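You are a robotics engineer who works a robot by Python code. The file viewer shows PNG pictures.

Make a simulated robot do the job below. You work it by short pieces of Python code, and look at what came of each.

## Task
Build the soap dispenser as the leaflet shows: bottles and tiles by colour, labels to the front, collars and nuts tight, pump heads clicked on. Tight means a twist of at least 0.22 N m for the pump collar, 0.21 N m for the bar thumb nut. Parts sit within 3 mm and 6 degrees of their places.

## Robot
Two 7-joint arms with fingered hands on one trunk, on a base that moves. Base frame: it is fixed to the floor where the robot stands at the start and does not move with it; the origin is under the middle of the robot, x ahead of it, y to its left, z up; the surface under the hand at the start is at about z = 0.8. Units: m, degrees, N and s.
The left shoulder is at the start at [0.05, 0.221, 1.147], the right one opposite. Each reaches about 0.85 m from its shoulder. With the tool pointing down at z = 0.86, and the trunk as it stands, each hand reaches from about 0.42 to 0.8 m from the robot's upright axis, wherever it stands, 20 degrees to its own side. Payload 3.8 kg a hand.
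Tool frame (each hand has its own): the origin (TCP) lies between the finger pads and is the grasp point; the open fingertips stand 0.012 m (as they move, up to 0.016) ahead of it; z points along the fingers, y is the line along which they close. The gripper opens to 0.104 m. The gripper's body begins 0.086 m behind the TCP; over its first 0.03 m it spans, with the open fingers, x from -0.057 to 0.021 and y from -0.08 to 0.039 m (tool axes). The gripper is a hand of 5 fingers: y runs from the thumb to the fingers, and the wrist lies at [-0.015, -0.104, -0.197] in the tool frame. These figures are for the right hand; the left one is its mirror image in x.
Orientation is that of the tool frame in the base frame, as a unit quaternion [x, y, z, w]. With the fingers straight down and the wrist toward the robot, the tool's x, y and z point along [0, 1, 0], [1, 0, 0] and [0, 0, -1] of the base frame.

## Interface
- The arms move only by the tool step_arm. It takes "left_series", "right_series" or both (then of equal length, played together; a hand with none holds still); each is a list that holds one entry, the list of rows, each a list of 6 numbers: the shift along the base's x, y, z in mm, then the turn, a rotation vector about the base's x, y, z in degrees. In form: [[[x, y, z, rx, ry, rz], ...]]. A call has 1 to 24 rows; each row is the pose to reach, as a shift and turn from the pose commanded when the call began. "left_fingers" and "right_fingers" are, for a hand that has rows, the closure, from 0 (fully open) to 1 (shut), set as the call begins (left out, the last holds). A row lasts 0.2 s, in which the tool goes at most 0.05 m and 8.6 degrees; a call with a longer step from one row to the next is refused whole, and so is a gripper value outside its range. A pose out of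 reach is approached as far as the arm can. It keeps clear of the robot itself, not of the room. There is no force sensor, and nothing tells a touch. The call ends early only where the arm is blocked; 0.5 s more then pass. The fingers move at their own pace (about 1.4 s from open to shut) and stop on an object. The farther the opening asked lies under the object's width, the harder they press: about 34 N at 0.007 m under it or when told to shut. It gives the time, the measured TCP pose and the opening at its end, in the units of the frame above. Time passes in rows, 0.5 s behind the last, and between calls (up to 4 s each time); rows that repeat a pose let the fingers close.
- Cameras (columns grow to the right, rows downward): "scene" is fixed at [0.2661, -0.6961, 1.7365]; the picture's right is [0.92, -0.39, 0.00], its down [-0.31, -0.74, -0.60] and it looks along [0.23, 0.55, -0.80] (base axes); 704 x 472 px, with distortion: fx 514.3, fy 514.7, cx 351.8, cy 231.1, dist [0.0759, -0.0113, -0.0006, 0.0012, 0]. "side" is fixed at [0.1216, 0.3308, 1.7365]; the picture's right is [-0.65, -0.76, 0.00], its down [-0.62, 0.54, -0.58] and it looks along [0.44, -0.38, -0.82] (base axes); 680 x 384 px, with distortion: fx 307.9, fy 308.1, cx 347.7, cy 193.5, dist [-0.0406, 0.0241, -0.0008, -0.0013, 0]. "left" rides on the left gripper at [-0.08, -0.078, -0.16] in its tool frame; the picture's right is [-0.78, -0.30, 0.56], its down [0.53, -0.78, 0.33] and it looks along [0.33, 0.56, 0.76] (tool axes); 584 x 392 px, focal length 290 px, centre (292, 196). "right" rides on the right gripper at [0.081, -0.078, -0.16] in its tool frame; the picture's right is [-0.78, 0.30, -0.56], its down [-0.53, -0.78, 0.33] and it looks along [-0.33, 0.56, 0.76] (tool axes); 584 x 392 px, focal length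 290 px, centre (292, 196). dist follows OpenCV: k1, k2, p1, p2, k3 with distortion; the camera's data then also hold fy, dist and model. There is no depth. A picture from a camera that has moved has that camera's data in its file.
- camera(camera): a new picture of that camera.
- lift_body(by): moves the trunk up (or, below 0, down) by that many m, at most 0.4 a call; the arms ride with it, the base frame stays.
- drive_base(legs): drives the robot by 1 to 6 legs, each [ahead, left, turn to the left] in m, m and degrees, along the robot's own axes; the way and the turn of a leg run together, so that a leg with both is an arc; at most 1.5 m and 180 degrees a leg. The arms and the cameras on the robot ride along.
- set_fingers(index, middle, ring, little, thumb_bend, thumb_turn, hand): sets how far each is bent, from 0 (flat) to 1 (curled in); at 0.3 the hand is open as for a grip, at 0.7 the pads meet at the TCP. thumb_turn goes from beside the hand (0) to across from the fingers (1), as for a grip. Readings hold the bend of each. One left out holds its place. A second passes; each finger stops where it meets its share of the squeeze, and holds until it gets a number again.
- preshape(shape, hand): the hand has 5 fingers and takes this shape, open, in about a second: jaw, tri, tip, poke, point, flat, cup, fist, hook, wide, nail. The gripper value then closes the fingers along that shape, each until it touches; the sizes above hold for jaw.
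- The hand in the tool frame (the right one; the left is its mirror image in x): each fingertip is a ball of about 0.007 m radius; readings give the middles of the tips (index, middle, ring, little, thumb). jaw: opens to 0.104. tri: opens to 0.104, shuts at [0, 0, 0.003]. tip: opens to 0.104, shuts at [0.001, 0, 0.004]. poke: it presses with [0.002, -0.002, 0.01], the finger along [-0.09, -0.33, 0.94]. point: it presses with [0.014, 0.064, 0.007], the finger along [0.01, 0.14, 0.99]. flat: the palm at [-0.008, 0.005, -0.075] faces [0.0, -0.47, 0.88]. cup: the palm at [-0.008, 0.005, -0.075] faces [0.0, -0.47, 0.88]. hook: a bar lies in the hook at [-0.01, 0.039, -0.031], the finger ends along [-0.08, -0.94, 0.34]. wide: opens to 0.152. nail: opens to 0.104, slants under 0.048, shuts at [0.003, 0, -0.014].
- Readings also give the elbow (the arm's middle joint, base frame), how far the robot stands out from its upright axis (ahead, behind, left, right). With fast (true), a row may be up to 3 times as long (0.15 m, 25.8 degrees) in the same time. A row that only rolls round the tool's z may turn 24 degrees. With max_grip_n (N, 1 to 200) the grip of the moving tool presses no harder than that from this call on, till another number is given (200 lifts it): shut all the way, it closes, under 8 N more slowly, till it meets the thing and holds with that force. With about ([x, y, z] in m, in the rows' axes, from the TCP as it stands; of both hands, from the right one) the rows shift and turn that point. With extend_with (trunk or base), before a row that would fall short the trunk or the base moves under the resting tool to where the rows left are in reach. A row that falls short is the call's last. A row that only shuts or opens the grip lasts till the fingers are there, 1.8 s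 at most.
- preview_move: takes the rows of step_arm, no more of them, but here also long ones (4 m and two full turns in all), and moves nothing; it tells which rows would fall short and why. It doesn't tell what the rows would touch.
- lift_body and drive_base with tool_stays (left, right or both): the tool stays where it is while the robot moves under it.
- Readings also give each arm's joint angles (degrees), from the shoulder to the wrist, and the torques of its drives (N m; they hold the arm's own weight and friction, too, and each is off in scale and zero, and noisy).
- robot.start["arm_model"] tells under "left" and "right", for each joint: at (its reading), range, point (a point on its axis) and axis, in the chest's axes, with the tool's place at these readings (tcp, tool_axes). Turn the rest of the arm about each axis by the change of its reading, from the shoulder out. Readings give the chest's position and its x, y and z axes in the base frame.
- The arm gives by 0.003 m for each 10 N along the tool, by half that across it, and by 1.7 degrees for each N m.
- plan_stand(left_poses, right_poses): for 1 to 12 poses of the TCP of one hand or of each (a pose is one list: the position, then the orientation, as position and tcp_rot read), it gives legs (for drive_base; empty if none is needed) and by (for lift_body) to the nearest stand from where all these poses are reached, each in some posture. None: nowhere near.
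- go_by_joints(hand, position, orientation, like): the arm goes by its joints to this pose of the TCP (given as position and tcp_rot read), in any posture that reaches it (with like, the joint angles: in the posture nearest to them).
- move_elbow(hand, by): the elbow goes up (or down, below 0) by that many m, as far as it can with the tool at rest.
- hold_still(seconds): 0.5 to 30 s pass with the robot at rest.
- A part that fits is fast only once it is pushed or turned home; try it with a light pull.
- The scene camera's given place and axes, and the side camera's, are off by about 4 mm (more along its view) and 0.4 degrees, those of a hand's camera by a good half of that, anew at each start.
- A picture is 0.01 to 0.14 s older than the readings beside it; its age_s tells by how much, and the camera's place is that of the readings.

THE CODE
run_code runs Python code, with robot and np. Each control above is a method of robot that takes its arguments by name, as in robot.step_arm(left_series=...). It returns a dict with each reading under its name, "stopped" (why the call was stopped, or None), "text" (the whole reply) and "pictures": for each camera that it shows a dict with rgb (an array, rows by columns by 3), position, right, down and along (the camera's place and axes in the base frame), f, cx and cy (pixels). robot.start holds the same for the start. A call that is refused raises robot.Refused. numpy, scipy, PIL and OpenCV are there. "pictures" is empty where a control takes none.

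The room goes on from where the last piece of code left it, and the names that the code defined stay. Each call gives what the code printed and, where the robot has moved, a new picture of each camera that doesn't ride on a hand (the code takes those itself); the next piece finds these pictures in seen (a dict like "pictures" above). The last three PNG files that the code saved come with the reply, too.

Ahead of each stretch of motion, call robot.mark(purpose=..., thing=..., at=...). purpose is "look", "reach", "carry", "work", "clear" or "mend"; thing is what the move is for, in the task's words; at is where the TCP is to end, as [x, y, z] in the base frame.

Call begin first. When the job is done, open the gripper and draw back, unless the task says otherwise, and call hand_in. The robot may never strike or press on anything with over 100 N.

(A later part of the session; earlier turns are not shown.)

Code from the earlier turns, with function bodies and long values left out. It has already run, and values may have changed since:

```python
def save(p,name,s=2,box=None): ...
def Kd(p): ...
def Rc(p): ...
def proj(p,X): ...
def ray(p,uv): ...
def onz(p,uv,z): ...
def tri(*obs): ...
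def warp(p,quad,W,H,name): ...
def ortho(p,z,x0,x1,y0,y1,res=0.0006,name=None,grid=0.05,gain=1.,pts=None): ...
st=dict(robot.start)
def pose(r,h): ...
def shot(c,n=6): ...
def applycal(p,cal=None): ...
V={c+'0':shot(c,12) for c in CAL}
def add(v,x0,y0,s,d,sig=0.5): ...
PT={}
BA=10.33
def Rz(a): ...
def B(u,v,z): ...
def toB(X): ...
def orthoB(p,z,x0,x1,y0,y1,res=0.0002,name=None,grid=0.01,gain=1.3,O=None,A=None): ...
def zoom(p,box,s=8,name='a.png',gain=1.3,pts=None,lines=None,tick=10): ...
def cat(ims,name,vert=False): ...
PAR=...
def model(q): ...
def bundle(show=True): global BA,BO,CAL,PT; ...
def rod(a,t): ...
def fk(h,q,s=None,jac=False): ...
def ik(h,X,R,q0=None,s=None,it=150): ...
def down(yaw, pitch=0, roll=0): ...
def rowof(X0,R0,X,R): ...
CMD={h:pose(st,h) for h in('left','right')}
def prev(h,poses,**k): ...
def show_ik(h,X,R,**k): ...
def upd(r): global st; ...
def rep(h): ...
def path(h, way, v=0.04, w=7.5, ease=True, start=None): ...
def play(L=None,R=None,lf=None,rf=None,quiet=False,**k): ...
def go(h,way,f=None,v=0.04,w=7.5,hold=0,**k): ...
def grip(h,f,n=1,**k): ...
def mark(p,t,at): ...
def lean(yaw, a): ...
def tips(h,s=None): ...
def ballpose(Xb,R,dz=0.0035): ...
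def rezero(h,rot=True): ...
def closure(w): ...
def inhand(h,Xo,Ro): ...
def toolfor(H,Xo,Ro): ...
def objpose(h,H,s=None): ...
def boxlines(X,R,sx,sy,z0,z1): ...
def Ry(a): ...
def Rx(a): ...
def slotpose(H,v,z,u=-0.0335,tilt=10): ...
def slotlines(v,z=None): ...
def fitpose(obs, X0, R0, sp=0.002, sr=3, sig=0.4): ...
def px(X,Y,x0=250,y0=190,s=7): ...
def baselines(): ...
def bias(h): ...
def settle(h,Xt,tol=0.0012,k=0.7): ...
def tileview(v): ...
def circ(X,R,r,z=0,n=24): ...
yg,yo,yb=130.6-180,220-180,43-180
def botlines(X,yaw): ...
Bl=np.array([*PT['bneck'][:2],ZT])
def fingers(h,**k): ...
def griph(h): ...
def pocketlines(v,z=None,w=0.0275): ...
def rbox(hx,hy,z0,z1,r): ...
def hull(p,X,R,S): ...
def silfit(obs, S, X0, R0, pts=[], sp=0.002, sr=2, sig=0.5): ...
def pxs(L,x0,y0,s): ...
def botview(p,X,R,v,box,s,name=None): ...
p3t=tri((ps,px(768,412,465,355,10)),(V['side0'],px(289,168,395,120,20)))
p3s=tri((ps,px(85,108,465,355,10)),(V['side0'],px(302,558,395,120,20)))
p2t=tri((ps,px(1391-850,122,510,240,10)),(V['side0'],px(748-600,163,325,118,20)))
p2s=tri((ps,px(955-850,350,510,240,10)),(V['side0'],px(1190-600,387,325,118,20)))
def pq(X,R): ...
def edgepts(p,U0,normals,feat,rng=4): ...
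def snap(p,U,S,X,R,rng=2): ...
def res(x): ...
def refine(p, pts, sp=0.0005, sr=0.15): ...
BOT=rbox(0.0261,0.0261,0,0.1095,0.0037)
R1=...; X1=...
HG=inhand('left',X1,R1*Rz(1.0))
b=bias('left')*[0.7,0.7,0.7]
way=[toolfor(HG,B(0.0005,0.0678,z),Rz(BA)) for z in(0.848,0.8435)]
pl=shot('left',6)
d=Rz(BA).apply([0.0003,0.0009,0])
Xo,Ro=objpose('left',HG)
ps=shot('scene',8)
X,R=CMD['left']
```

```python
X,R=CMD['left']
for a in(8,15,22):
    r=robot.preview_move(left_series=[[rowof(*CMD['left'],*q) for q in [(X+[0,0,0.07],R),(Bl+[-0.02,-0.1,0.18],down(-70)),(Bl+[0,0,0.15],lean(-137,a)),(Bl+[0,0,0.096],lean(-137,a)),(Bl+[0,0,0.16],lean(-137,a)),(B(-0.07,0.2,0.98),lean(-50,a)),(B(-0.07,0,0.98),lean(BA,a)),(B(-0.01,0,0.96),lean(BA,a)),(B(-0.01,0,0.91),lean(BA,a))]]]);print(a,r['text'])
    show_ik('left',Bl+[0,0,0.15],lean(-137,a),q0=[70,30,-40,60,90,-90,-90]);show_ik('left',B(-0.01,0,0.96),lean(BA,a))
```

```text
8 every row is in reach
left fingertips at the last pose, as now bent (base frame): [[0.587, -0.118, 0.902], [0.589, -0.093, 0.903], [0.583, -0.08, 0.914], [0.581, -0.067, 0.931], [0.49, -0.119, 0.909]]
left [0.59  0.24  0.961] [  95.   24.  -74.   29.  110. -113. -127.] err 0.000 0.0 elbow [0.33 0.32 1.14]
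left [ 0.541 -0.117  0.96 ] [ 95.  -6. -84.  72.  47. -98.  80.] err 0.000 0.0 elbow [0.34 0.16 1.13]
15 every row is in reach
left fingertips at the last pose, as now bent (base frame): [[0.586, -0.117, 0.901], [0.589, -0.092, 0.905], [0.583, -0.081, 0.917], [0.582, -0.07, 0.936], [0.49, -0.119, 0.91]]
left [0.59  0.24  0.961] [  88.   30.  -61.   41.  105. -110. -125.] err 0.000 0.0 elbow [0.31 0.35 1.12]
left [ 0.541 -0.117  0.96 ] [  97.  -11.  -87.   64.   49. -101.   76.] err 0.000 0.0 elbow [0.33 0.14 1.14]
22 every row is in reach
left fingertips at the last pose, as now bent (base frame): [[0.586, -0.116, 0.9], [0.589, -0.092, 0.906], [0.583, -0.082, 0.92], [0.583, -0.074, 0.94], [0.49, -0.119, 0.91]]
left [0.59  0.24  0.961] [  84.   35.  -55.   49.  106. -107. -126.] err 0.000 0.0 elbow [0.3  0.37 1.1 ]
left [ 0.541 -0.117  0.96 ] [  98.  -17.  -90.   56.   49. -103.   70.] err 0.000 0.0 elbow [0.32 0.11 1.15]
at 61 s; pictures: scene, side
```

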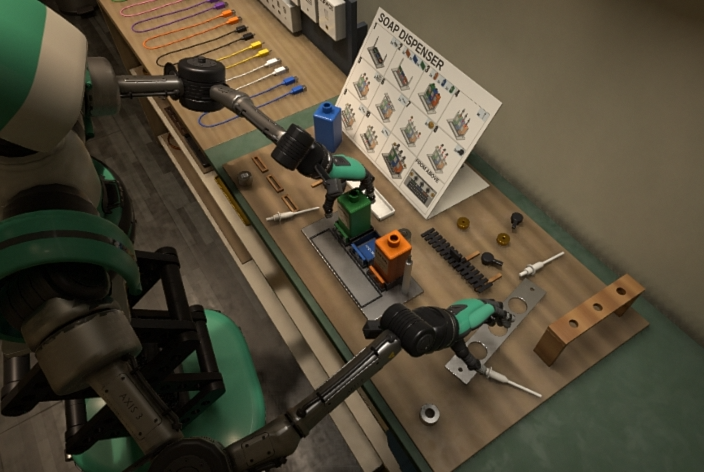

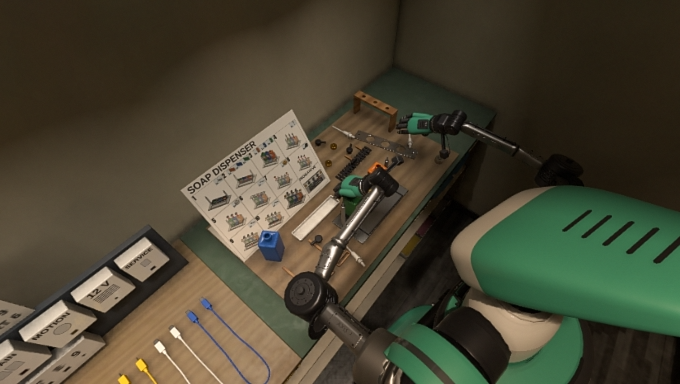

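```python
Rb=lean(-137,11)
Xb=Bl+[0,0,0.0945]+Rz(-137).apply([-0.004,0,0])
mark('reach','blue bottle',Xb)
X,R=CMD['left']
go('left',[(X+[0,0,0.05],R),(X+[0,0.02,0.075],down(0)),(Bl+[-0.03,-0.10,0.18],lean(-70,5)),(Xb+[0,0,0.068],lean(-130,11)),(Xb+[0,0,0.05],Rb)],v=0.04,w=8.3)
grip_dummy=None
pl=shot('left',8);V['left7']=pl
zoom(pl,(200,150,450,392),5,'a.png',gain=1.8,lines=hull(pl,Bl,Rz(yb),BOT)+[circ(Bl,Rz(0),0.0075,0.1272)])
```

```text
left t 65.3 B [104.7 344.9 955.4] err [-0.1  1.  -0.1] [-0.3 -0.2 -0. ] open 0.0813 q [89.6, 25.2, -58.1, 32.4, 98.3, -114.3, -127.3] tq [21.07, 0.36, 4.08, 2.59, 0.67, -0.28, 0.02]
at 65 s; pictures: scene, side, a.png
```

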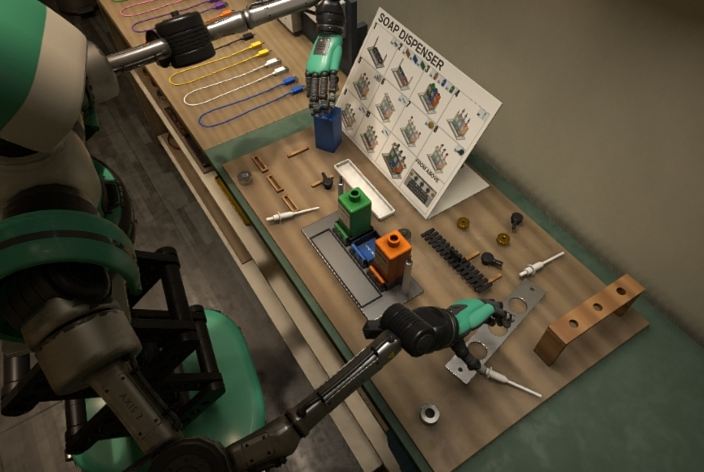

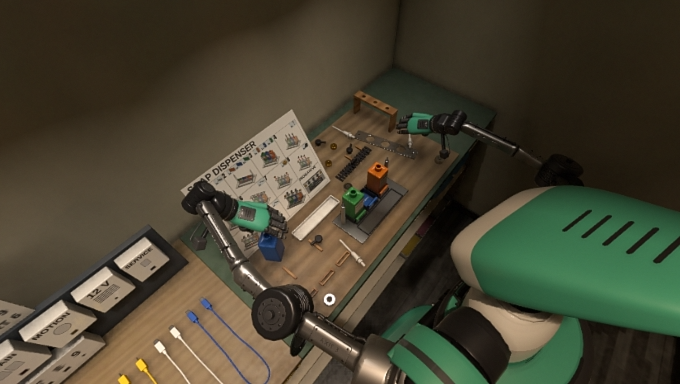

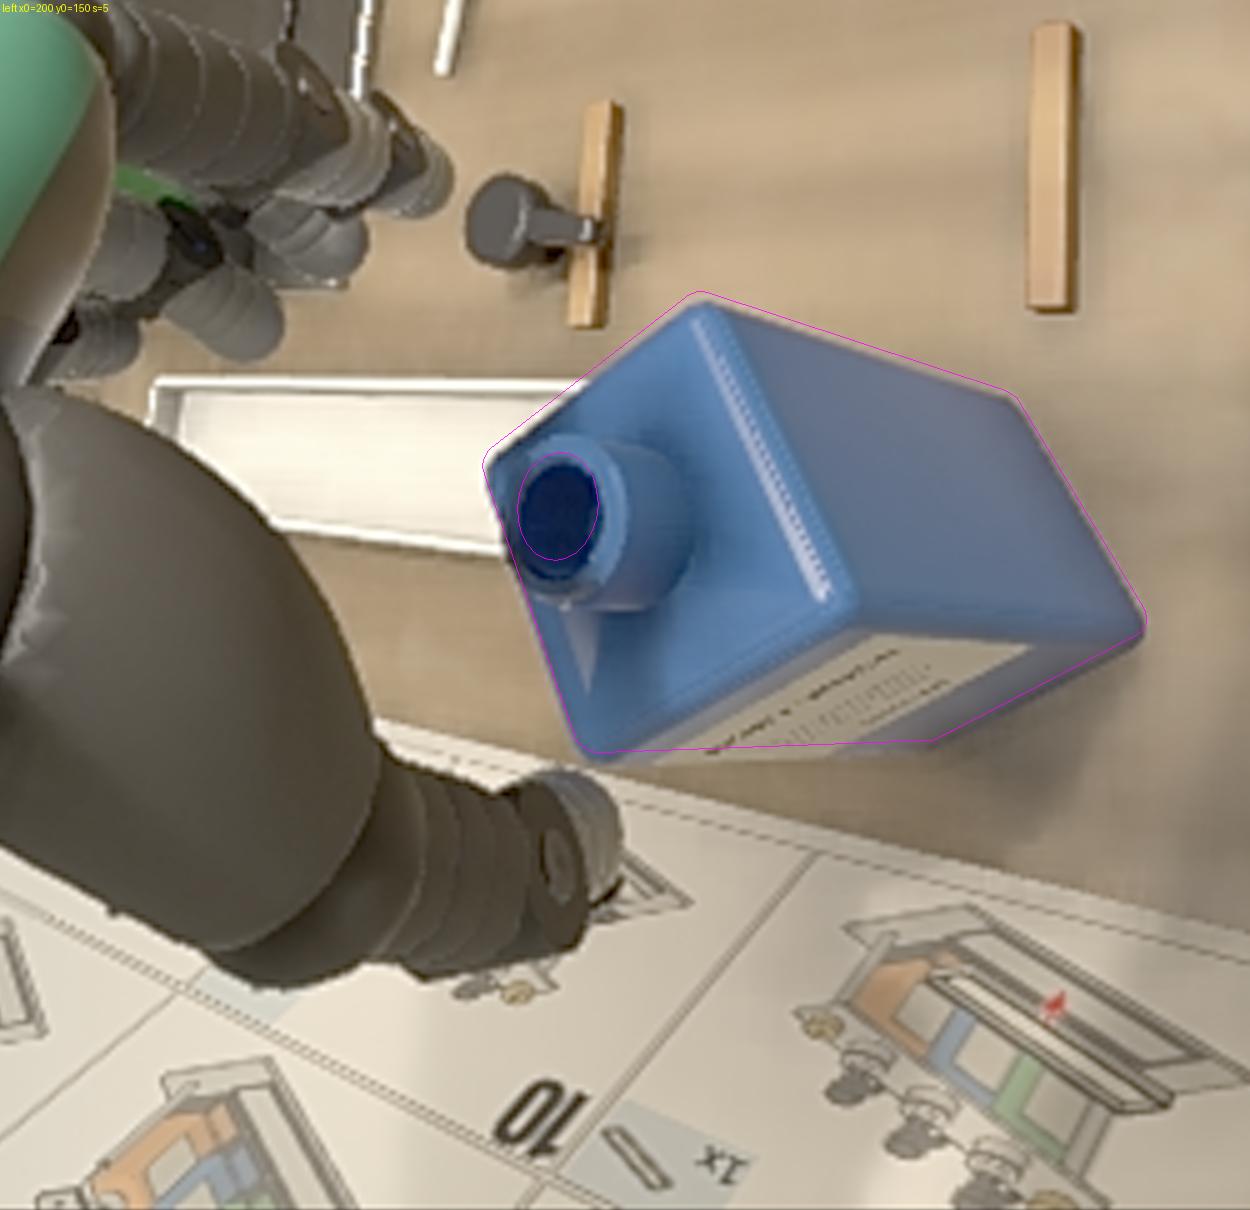

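```python
U=pxs([(600,378),(540,423),(800,334),(950,381),(1060,478),(1110,563),(1040,685),(880,752),(700,763),(560,698),(525,605)],200,150,5)
U=snap(pl,U,BOT,Bl,Rz(yb),1.5)
Bl1,Rb1=silfit([(pl,U)],BOT,Bl,Rz(yb),pts=[(pl,[0,0,0.1272],px(557,519,200,150,5))],sp=[.003,.003,.0002],sr=[.1,.1,3])
yb1=Rb1.as_euler('zyx',degrees=True)[0];print(Bl1,yb1)
Rb=lean(yb1,11); Xb=Bl1+[0,0,0.0945]+Rz(yb1).apply([-0.005,0,0])
go('left',[(Xb,Rb)],v=0.025)
fingers('left',index=0.7,middle=0.7,thumb_bend=0.7); rep('left')
pl=shot('left',8)
Xe=Bl1+Rz(yb1).apply([griph('left')-0.005,0,0])
zoom(pl,(220,165,420,345),6,'a.png',gain=1.8,lines=hull(pl,Xe,Rb1,BOT)+[circ(Xe,Rz(0),0.0075,0.1272)])
zoom(V['left7'],(0,0,584,392),2.5,'b.png')
```

```text
fit [-1.3  0.7 -0. ] [ 0.  -0.   0.8] res px [-0.2  0.2  0.3  0.   0.2 -0.2 -0.8  0.6  0.1  0.2 -0.2 -0.1 -0.3]
[0.5912 0.2399 0.811 ] -136.1576839314633
left t 66.4 B [106.9 345.  905.2] err [-0.2  0.4 -0.3] [-0.1 -0.2 -0. ] open 0.0813 q [85.4, 24.3, -58.0, 30.2, 96.3, -110.2, -130.7] tq [20.6, -0.02, 3.2, 2.72, 0.69, -0.18, 0.07]
left open 0.0498 [0.41, 0.4, 0.39, 0.4, 0.68, 1.0] [[-11.2, 42.7, 6.5], [14.7, 43.3, 9.5], [28.5, 48.1, 0.6], [42.8, 49.3, -15.1], [2.0, -21.4, 6.6]]
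left t 67.6 B [106.  344.3 906.7] err [-0.9 -0.4  1.2] [-0.2 -0.3 -0.1] open 0.0498 q [85.4, 24.4, -58.0, 30.5, 96.3, -110.1, -130.6] tq [19.4, 0.78, 2.93, 2.54, 0.57, -0.29, 0.16]
at 68 s; pictures: scene, side, a.png, b.png
```

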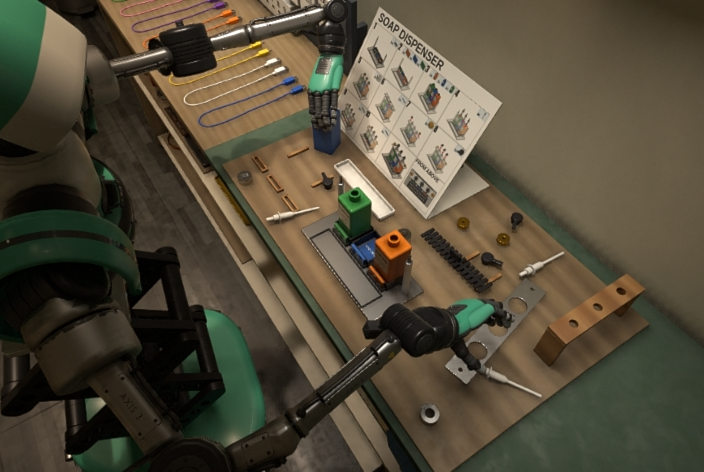

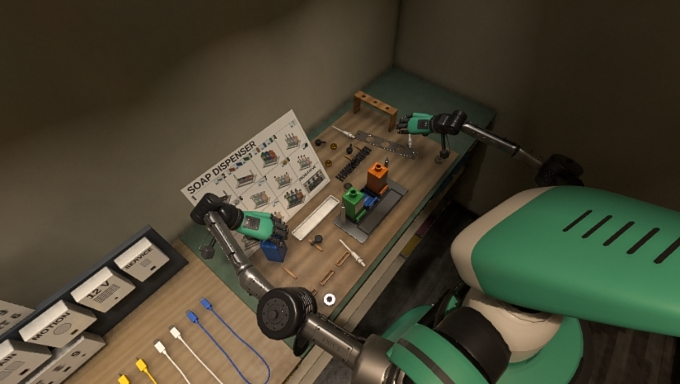

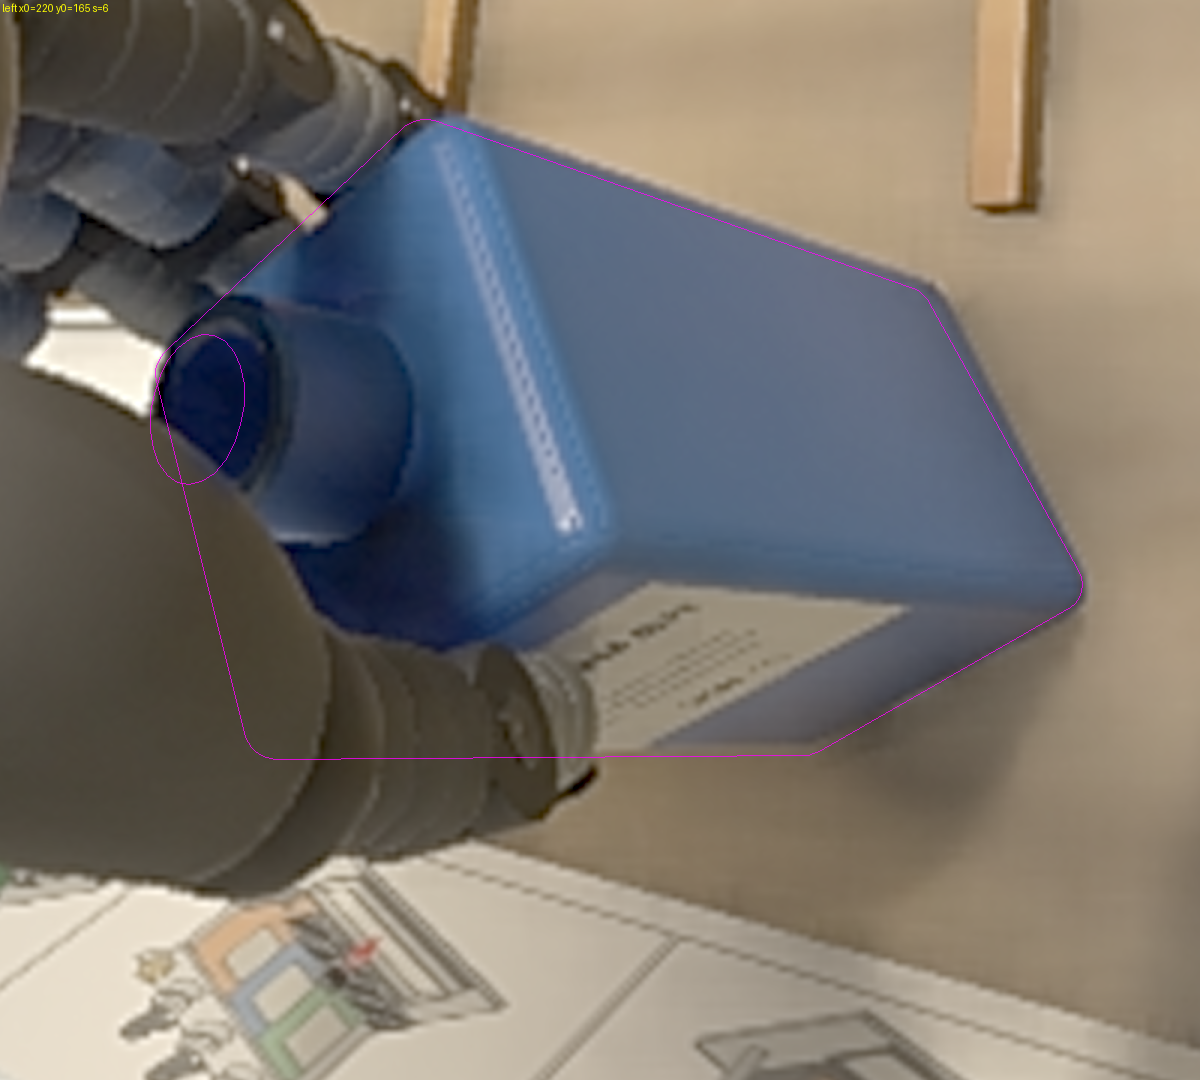

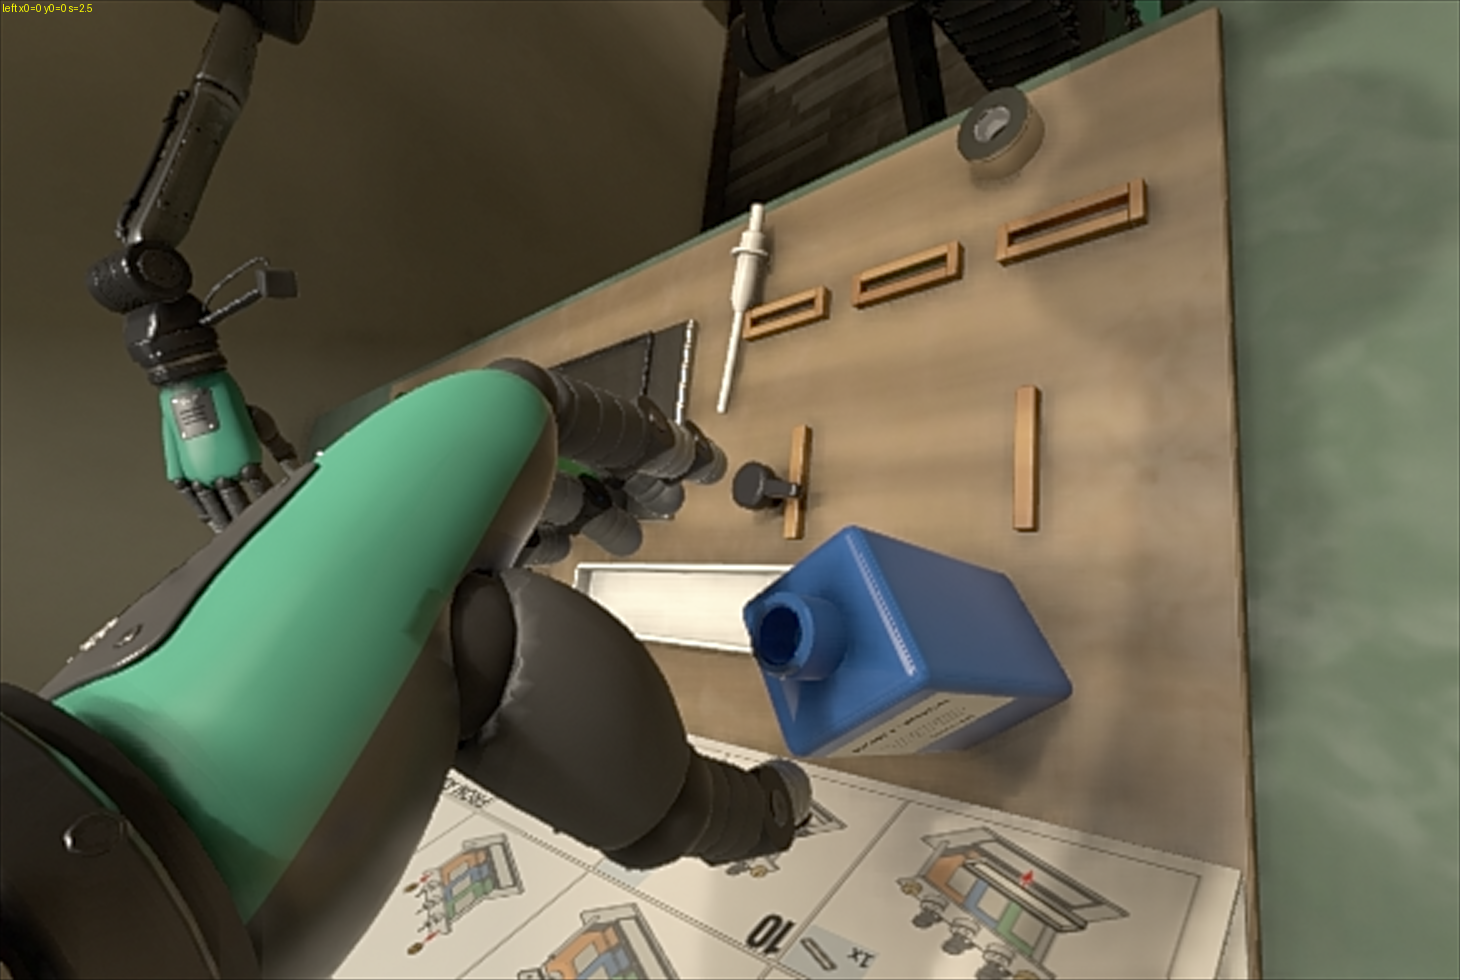

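```python
U=pxs([(455,115),(560,151),(700,200),(880,264),(975,365),(1030,470),(1075,558),(1000,650),(880,712),(780,746),(640,748),(270,255)],220,165,6)
U=snap(pl,U,BOT,Xe,Rb1,1.2)
X1,R1=silfit([(pl,U)],BOT,Xe,Rb1,sp=[.002,.002,.0003],sr=[.5,.5,1.5])
HB=inhand('left',X1,R1)
mark('carry','blue bottle',toolfor(HB,B(0,0,PAR['zp']),Rz(BA))[0])
X,R=CMD['left']
go('left',[(X+[-0.004,0,0.035],R),toolfor(HB,B(0.07,0.33,0.875),Rz(-118)),toolfor(HB,B(-0.06,0.22,0.88),Rz(-45)),toolfor(HB,B(-0.085,0.11,0.88),Rz(-10)),toolfor(HB,B(-0.075,0.012,0.878),Rz(BA-1)),toolfor(HB,B(-0.045,0,0.876),Rz(BA)),toolfor(HB,B(-0.004,0,0.868),Rz(BA)),toolfor(HB,B(0,0,0.849),Rz(BA))],v=0.03,w=8.2)
pl=shot('left',8); ps=shot('scene',8); pd=shot('side',8)
Xo,Ro=objpose('left',HB); print(toB(Xo))
cat([zoom(pl,(270,170,430,320),5.5,None,gain=2),botview(pl,Xo,Ro,0,(270,170,430,320),5.5)],'a.png')
cat([botview(ps,Xo,Ro,0,(335,190,415,280),10),botview(pd,Xo,Ro,0,(335,160,395,230),13)],'b.png')
```

```text
fit [ 0.3 -1.7 -0.1] [-0.  -0.5 -2.4] res px [-0.3  0.3  0.1  0.2  0.2 -0.  -0.3  0.2 -0.4 -0.2  0.3 -0.3]
left t 73.6 B [-12.2   0.  946.1] err [-2.1 -1.2  1.2] [-0.   0.1  0. ] open 0.0494 q [99.7, -8.6, -93.1, 66.8, 56.0, -95.8, 82.9] tq [17.66, 0.69, 6.72, -0.55, -0.96, 0.02, 0.1]
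[-0.0024 -0.0009  0.8502]
at 74 s; pictures: scene, side, a.png, b.png
```

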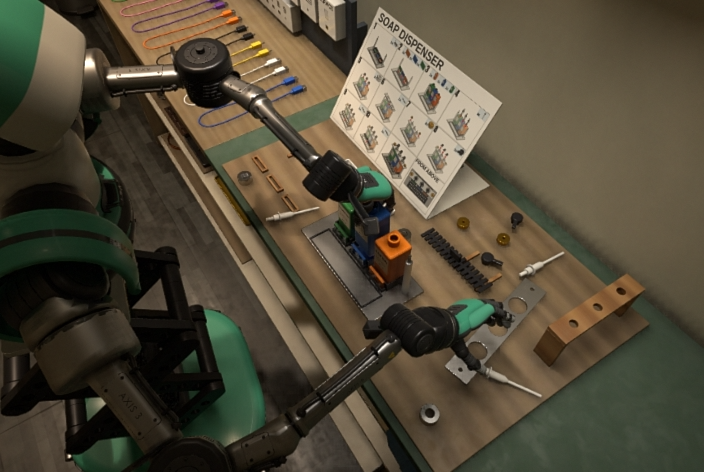

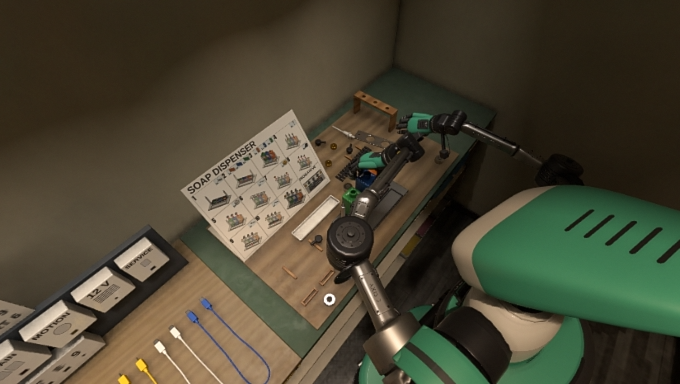

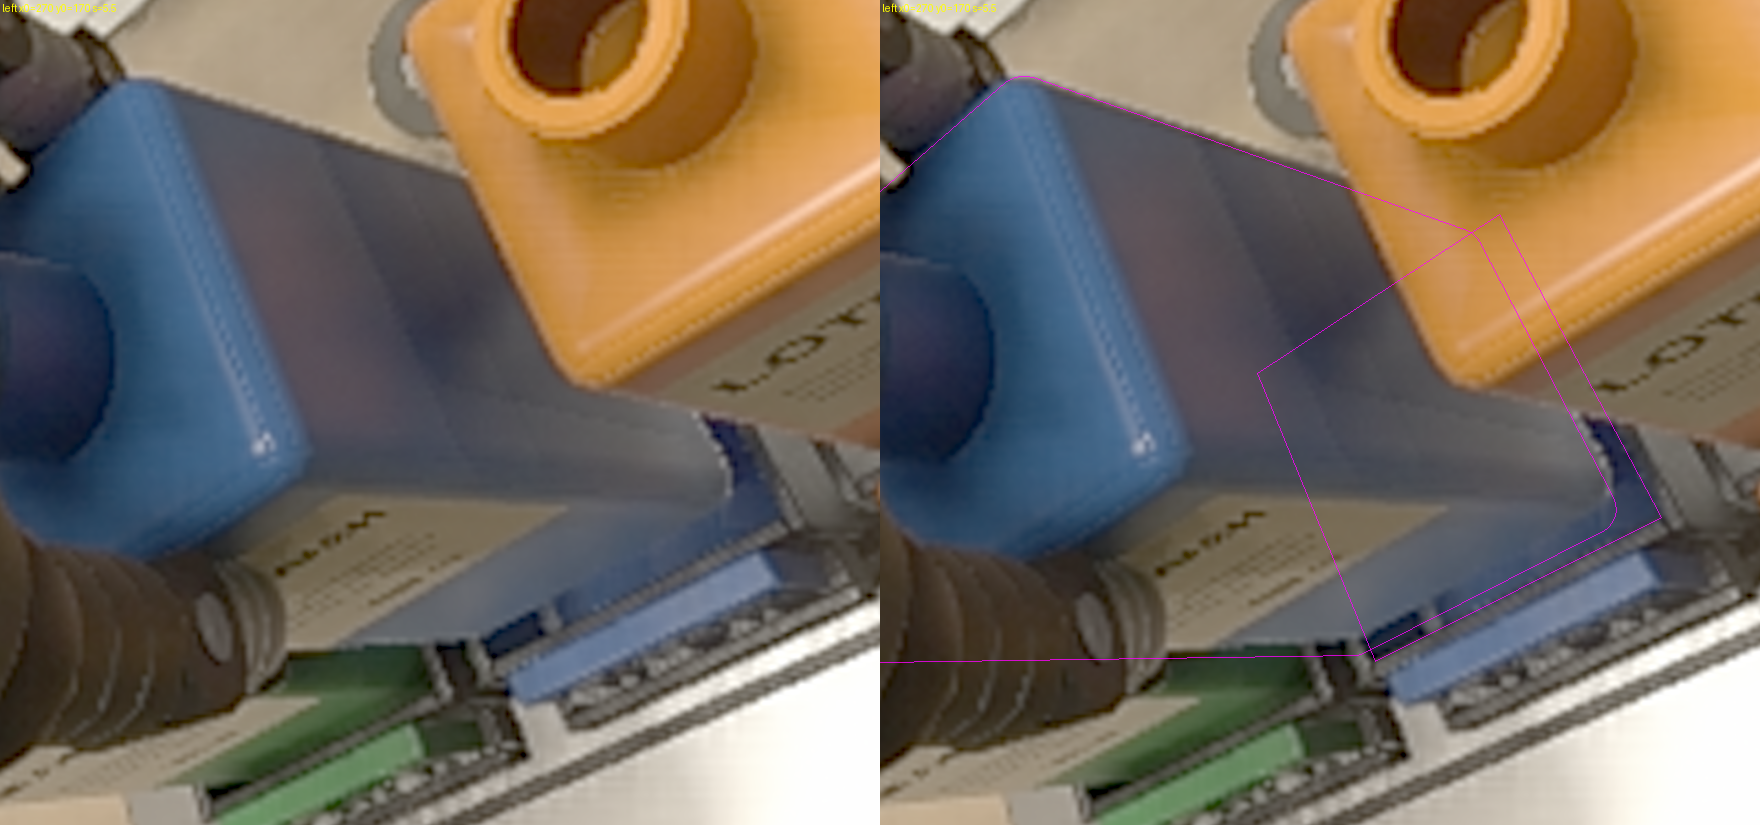

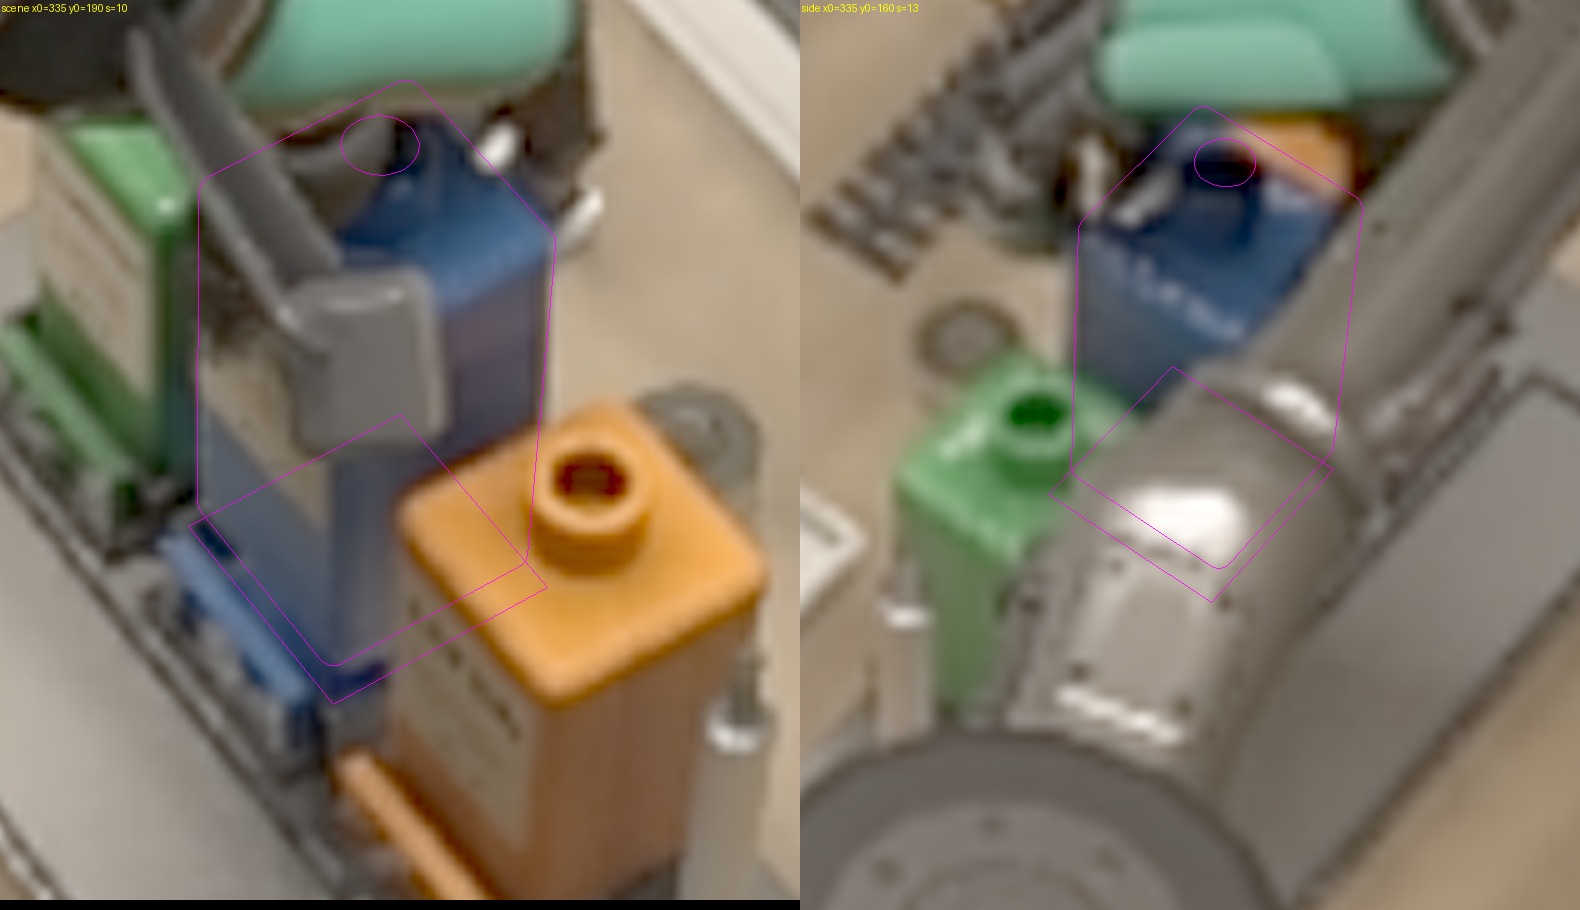

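```python
U=pxs([(135,79),(250,107),(380,148),(455,174),(712,440),(729,485),(620,562),(500,626),(400,645),(310,649),(60,128)],270,170,5.5)
Us=pxs([(549,300),(542,400),(199,420),(200,490),(260,590)],335,190,10)
Ud=pxs([(274,260),(273,340)],335,160,13)
X1,R1=silfit([(pl,U),(ps,Us),(pd,Ud)],BOT,Xo,Ro,sp=[.003,.002,.0004],sr=[1.5,2,1.5])
print(toB(X1),(Rz(-BA)*R1).as_rotvec(degrees=True))
HB=inhand('left',X1,R1)
b=bias('left')*[0.7,0.7,0.5]
way=[toolfor(HB,B(0.0,0.0,z),Rz(BA)) for z in(0.847,0.843)]
play(L=[(X+b,R) for X,R in way])
pl=shot('left',8)
Xo,Ro=objpose('left',HB); print(toB(Xo))
cat([zoom(pl,(330,220,440,320),8,None,gain=2.2),botview(pl,Xo,Ro,0,(330,220,440,320),8)],'a.png')
```

```text
fit [ 2.5 -0.7  0.2] [-0.7 -1.2  0.4] res px [-0.7  0.5  0.6  0.2  0.6 -0.4 -0.5 -0.5  0.3  0.2  0.5 -0.3 -0.5  0.7
  0.8  1.3  0.1 -0.1]
[ 0.0001 -0.0015  0.8504] [-0.6947 -1.1537  0.4368]
left t 74.3 B [ -9.2   0.3 937.7] err [-0.3 -0.8 -0.6] [0.  0.2 0. ] open 0.0494 q [98.9, -9.3, -93.2, 64.9, 56.3, -95.3, 81.0] tq [17.79, 0.16, 6.38, -0.19, -0.87, -0.04, 0.12]
[ 0.001  -0.0001  0.8417]
at 74 s; pictures: scene, side, a.png
```

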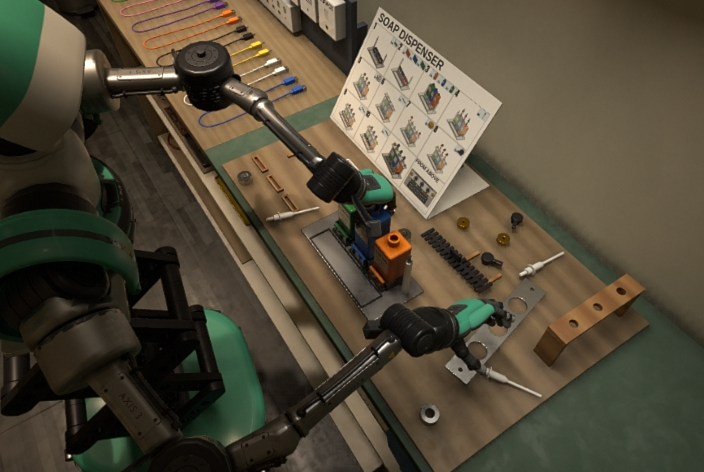

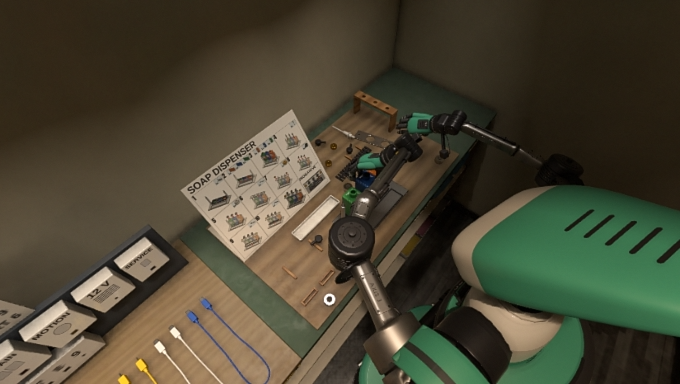

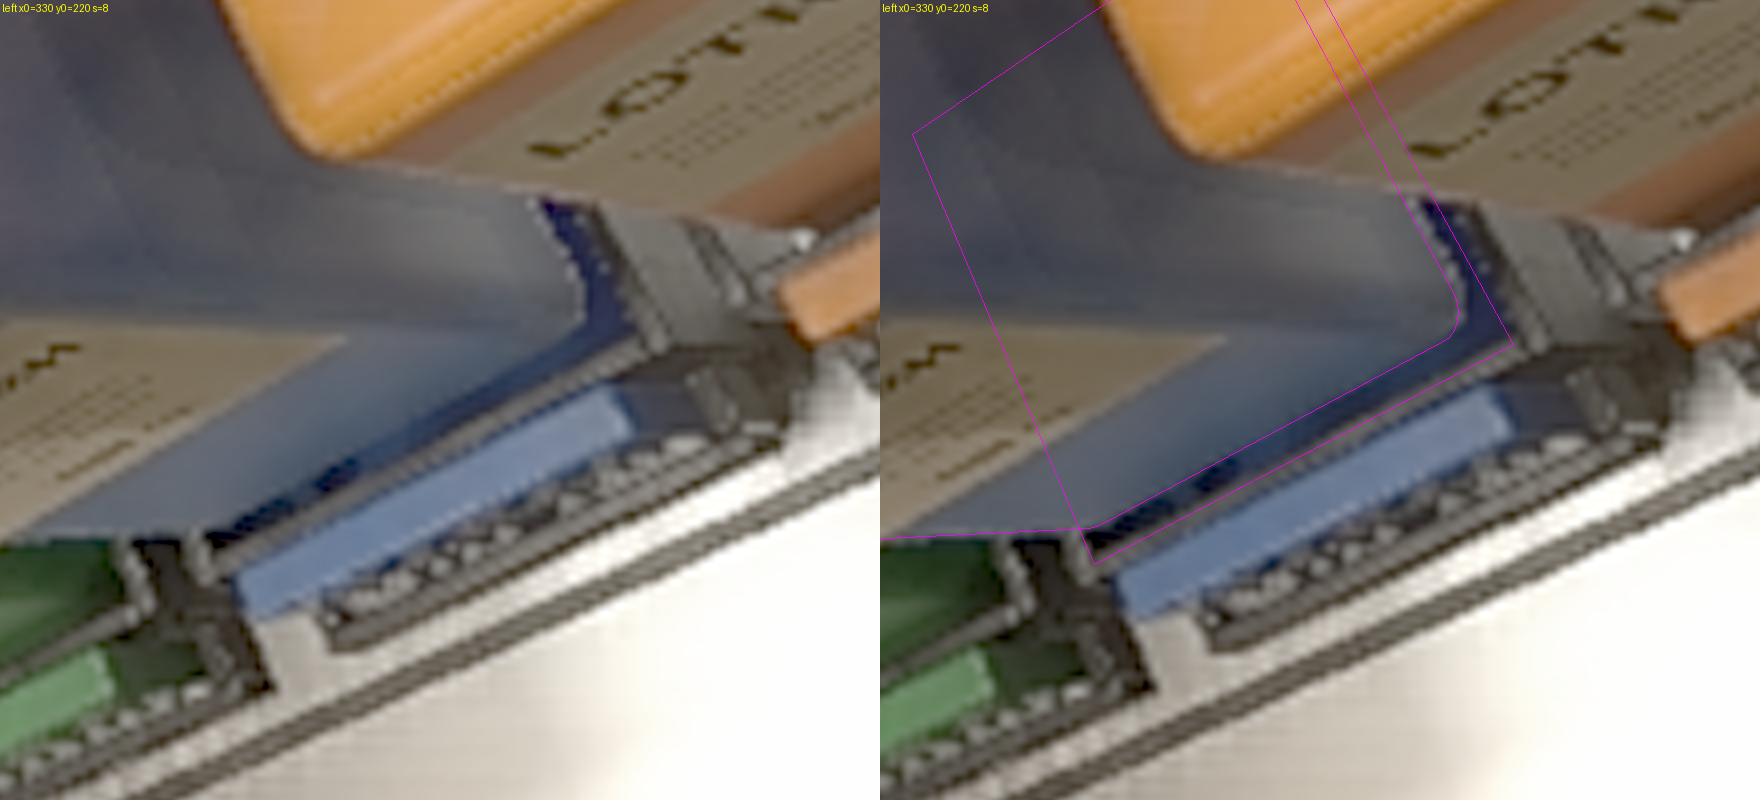

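```python
X,R=CMD['left']
play(L=[(X+[0,0,z],R) for z in(-0.003,-0.007)])
e=pose(st,'left')[0]-CMD['left'][0]
if e[2]<0.002:
    play(L=[(X+[0,0,z],R) for z in(-0.014,-0.021,-0.0265)])
    print(toB(objpose('left',HB)[0]))
    mark('clear','blue bottle',CMD['left'][0]+[0,0,0.07])
    fingers('left',index=0.33,middle=0.33,thumb_bend=0.45)
pl=shot('left',8);ps=shot('scene',8)
cat([botview(pl,B(0,0,PAR['zp']),Rz(BA),0,(230,170,440,320),5),botview(ps,B(0,0,PAR['zp']),Rz(BA),0,(335,190,415,280),8)],'a.png')
```

```text
left t 75.2 B [ -9.9   1.2 930.3] err [-1.1 -0.  -1. ] [ 0.1  0.1 -0.1] open 0.0494 q [98.2, -9.0, -93.6, 65.4, 55.8, -94.9, 81.6] tq [17.76, 0.34, 6.72, -0.04, -0.86, -0.29, 0.09]
left t 76.0 B [ -9.1   0.5 916.3] err [-0.2 -0.6  4.5] [ 0.  -0.1 -0.3] open 0.0494 q [96.5, -9.5, -94.5, 64.4, 54.4, -93.7, 82.1] tq [12.57, -0.5, 3.84, -0.61, 0.42, -0.07, 0.02]
[ 0.0016 -0.      0.8204]
left open 0.0777 [0.41, 0.34, 0.39, 0.4, 0.38, 1.0] [[-11.5, 41.1, 7.0], [14.6, 52.6, 8.5], [28.5, 48.1, 0.6], [42.8, 49.3, -15.1], [3.9, -51.0, 1.6]]
at 77 s; pictures: scene, side, a.png
```

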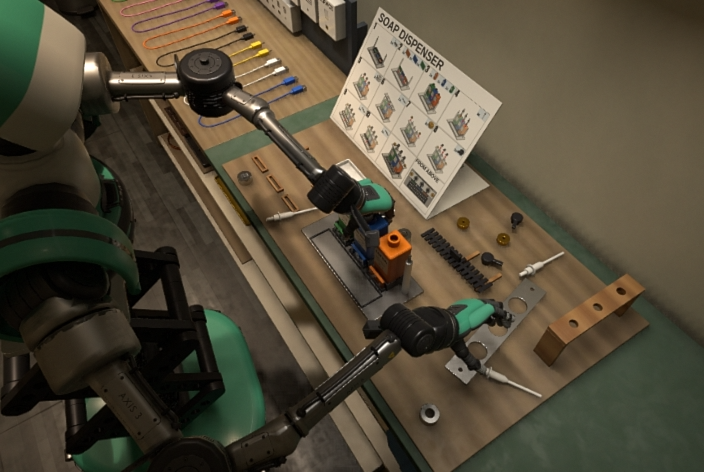

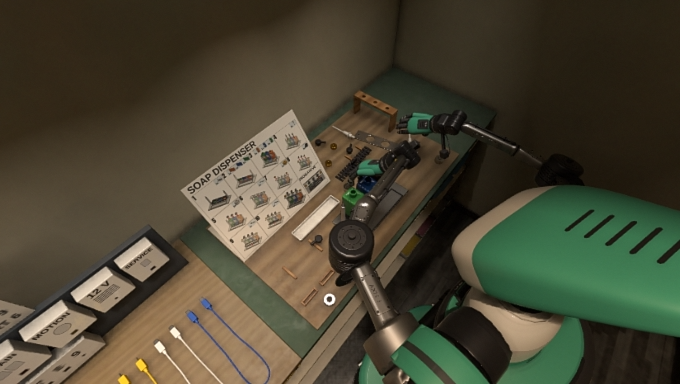

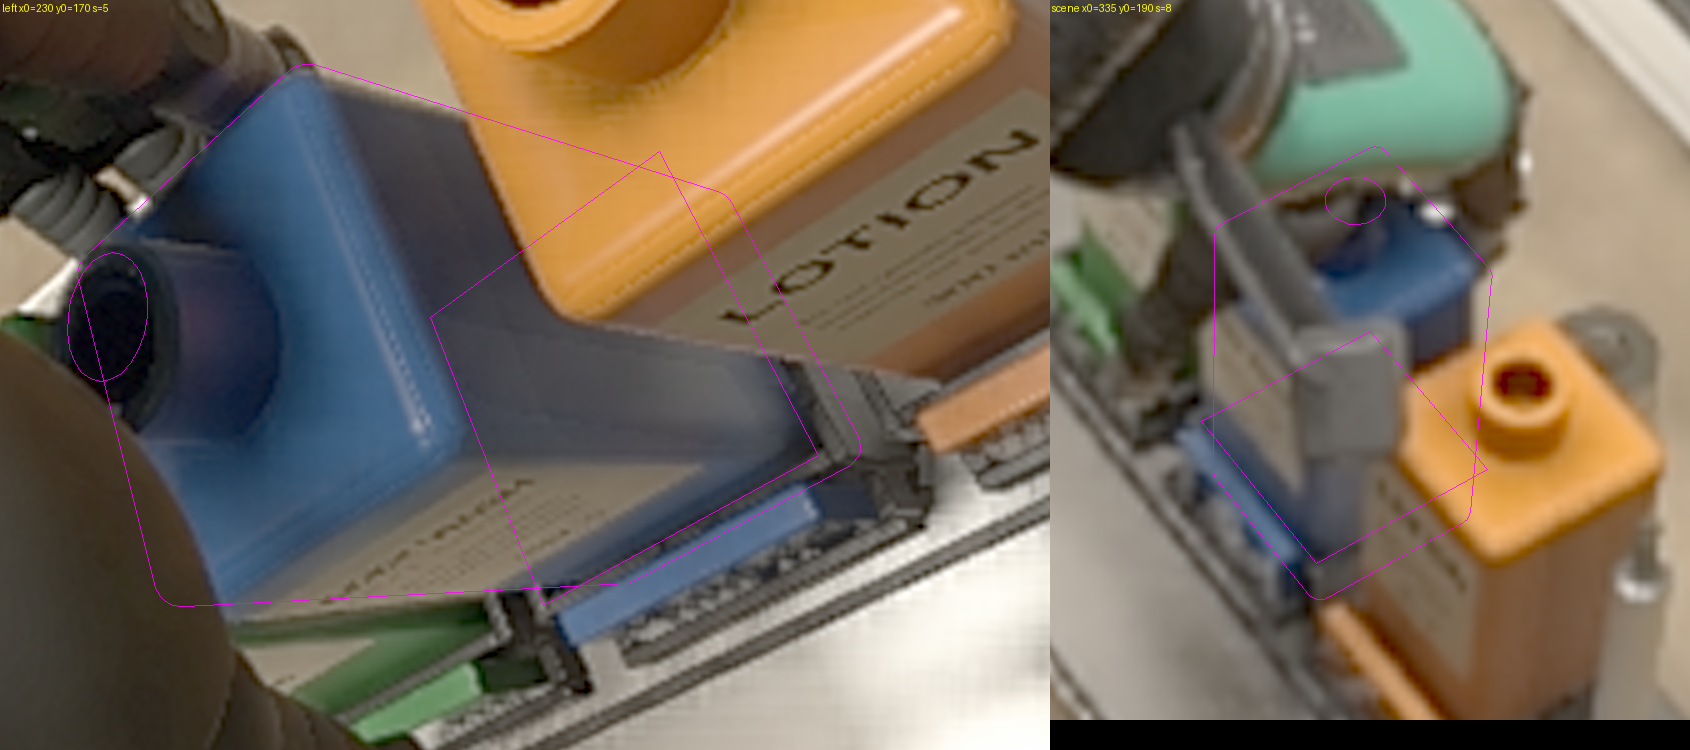

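```python
X,R=CMD['left']
play(L=[(X+Rz(BA).apply([0.003,0,0.003]),R)],lf=0.12)
print(st['left_fingertips'])
g1=B(-0.128,0.194,0.823)
mark('reach','pump',g1)
go('left',[(X+Rz(BA).apply([0.003,0,0.05]),R),(B(-0.03,0.03,0.995),lean(0,13)),(B(-0.125,0.16,0.95),lean(-70,33)),(g1+[-0.008,0,0.07],lean(-91,38))],v=0.04,w=8)
V['left8']=pl=shot('left',8);V['scene3']=ps=shot('scene',10);V['side3']=pd=shot('side',10);V['right2']=pr=shot('right',8)
def allbot(p): return sum([hull(p,B(0,v,PAR['zp']),Rz(BA),BOT)+[circ(B(0,v,PAR['zp']),Rz(0),0.0075,0.1278)] for v in(-.0675,0,.0675)],[])
cat([zoom(ps,(315,175,430,305),7.5,None,gain=1.8,lines=allbot(ps)),zoom(pd,(325,150,410,240),11,None,gain=1.8,lines=allbot(pd))],'a.png')
zoom(pl,(0,0,584,392),3,'b.png',gain=1.8,lines=allbot(pl))
zoom(pr,(0,0,584,392),3,'c.png',gain=1.8,pts=[p3t[0],p3s[0],p2t[0],p2s[0],PT['barN'],PT['barF']])
```

```text
left t 78.0 B [ -7.7  -0.1 913.2] err [-1.6 -1.5 -1.6] [-0.1  0.2 -0.1] open 0.0934 q [96.4, -9.5, -94.5, 64.0, 54.5, -93.4, 81.7] tq [18.12, -0.33, 6.28, -0.12, -0.77, -0.03, 0.12]
[[-0.006, 0.0528, 0.0046], [0.0112, 0.0526, 0.0045], [0.0277, 0.0523, -0.0002], [0.0432, 0.0526, -0.0163], [-0.0007, -0.0542, 0.0026]]
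left t 81.4 B [-129.5  172.4  926.5] err [ 10.4 -21.5  33.5] [-0.3  3.  13.2] open 0.0935 q [105.7, 52.3, -108.9, 143.7, 35.3, -53.3, 22.1] tq [12.41, -0.42, 6.74, 0.2, -0.56, 0.37, 0.16]
at 81 s; pictures: scene, side, a.png, b.png, c.png
```

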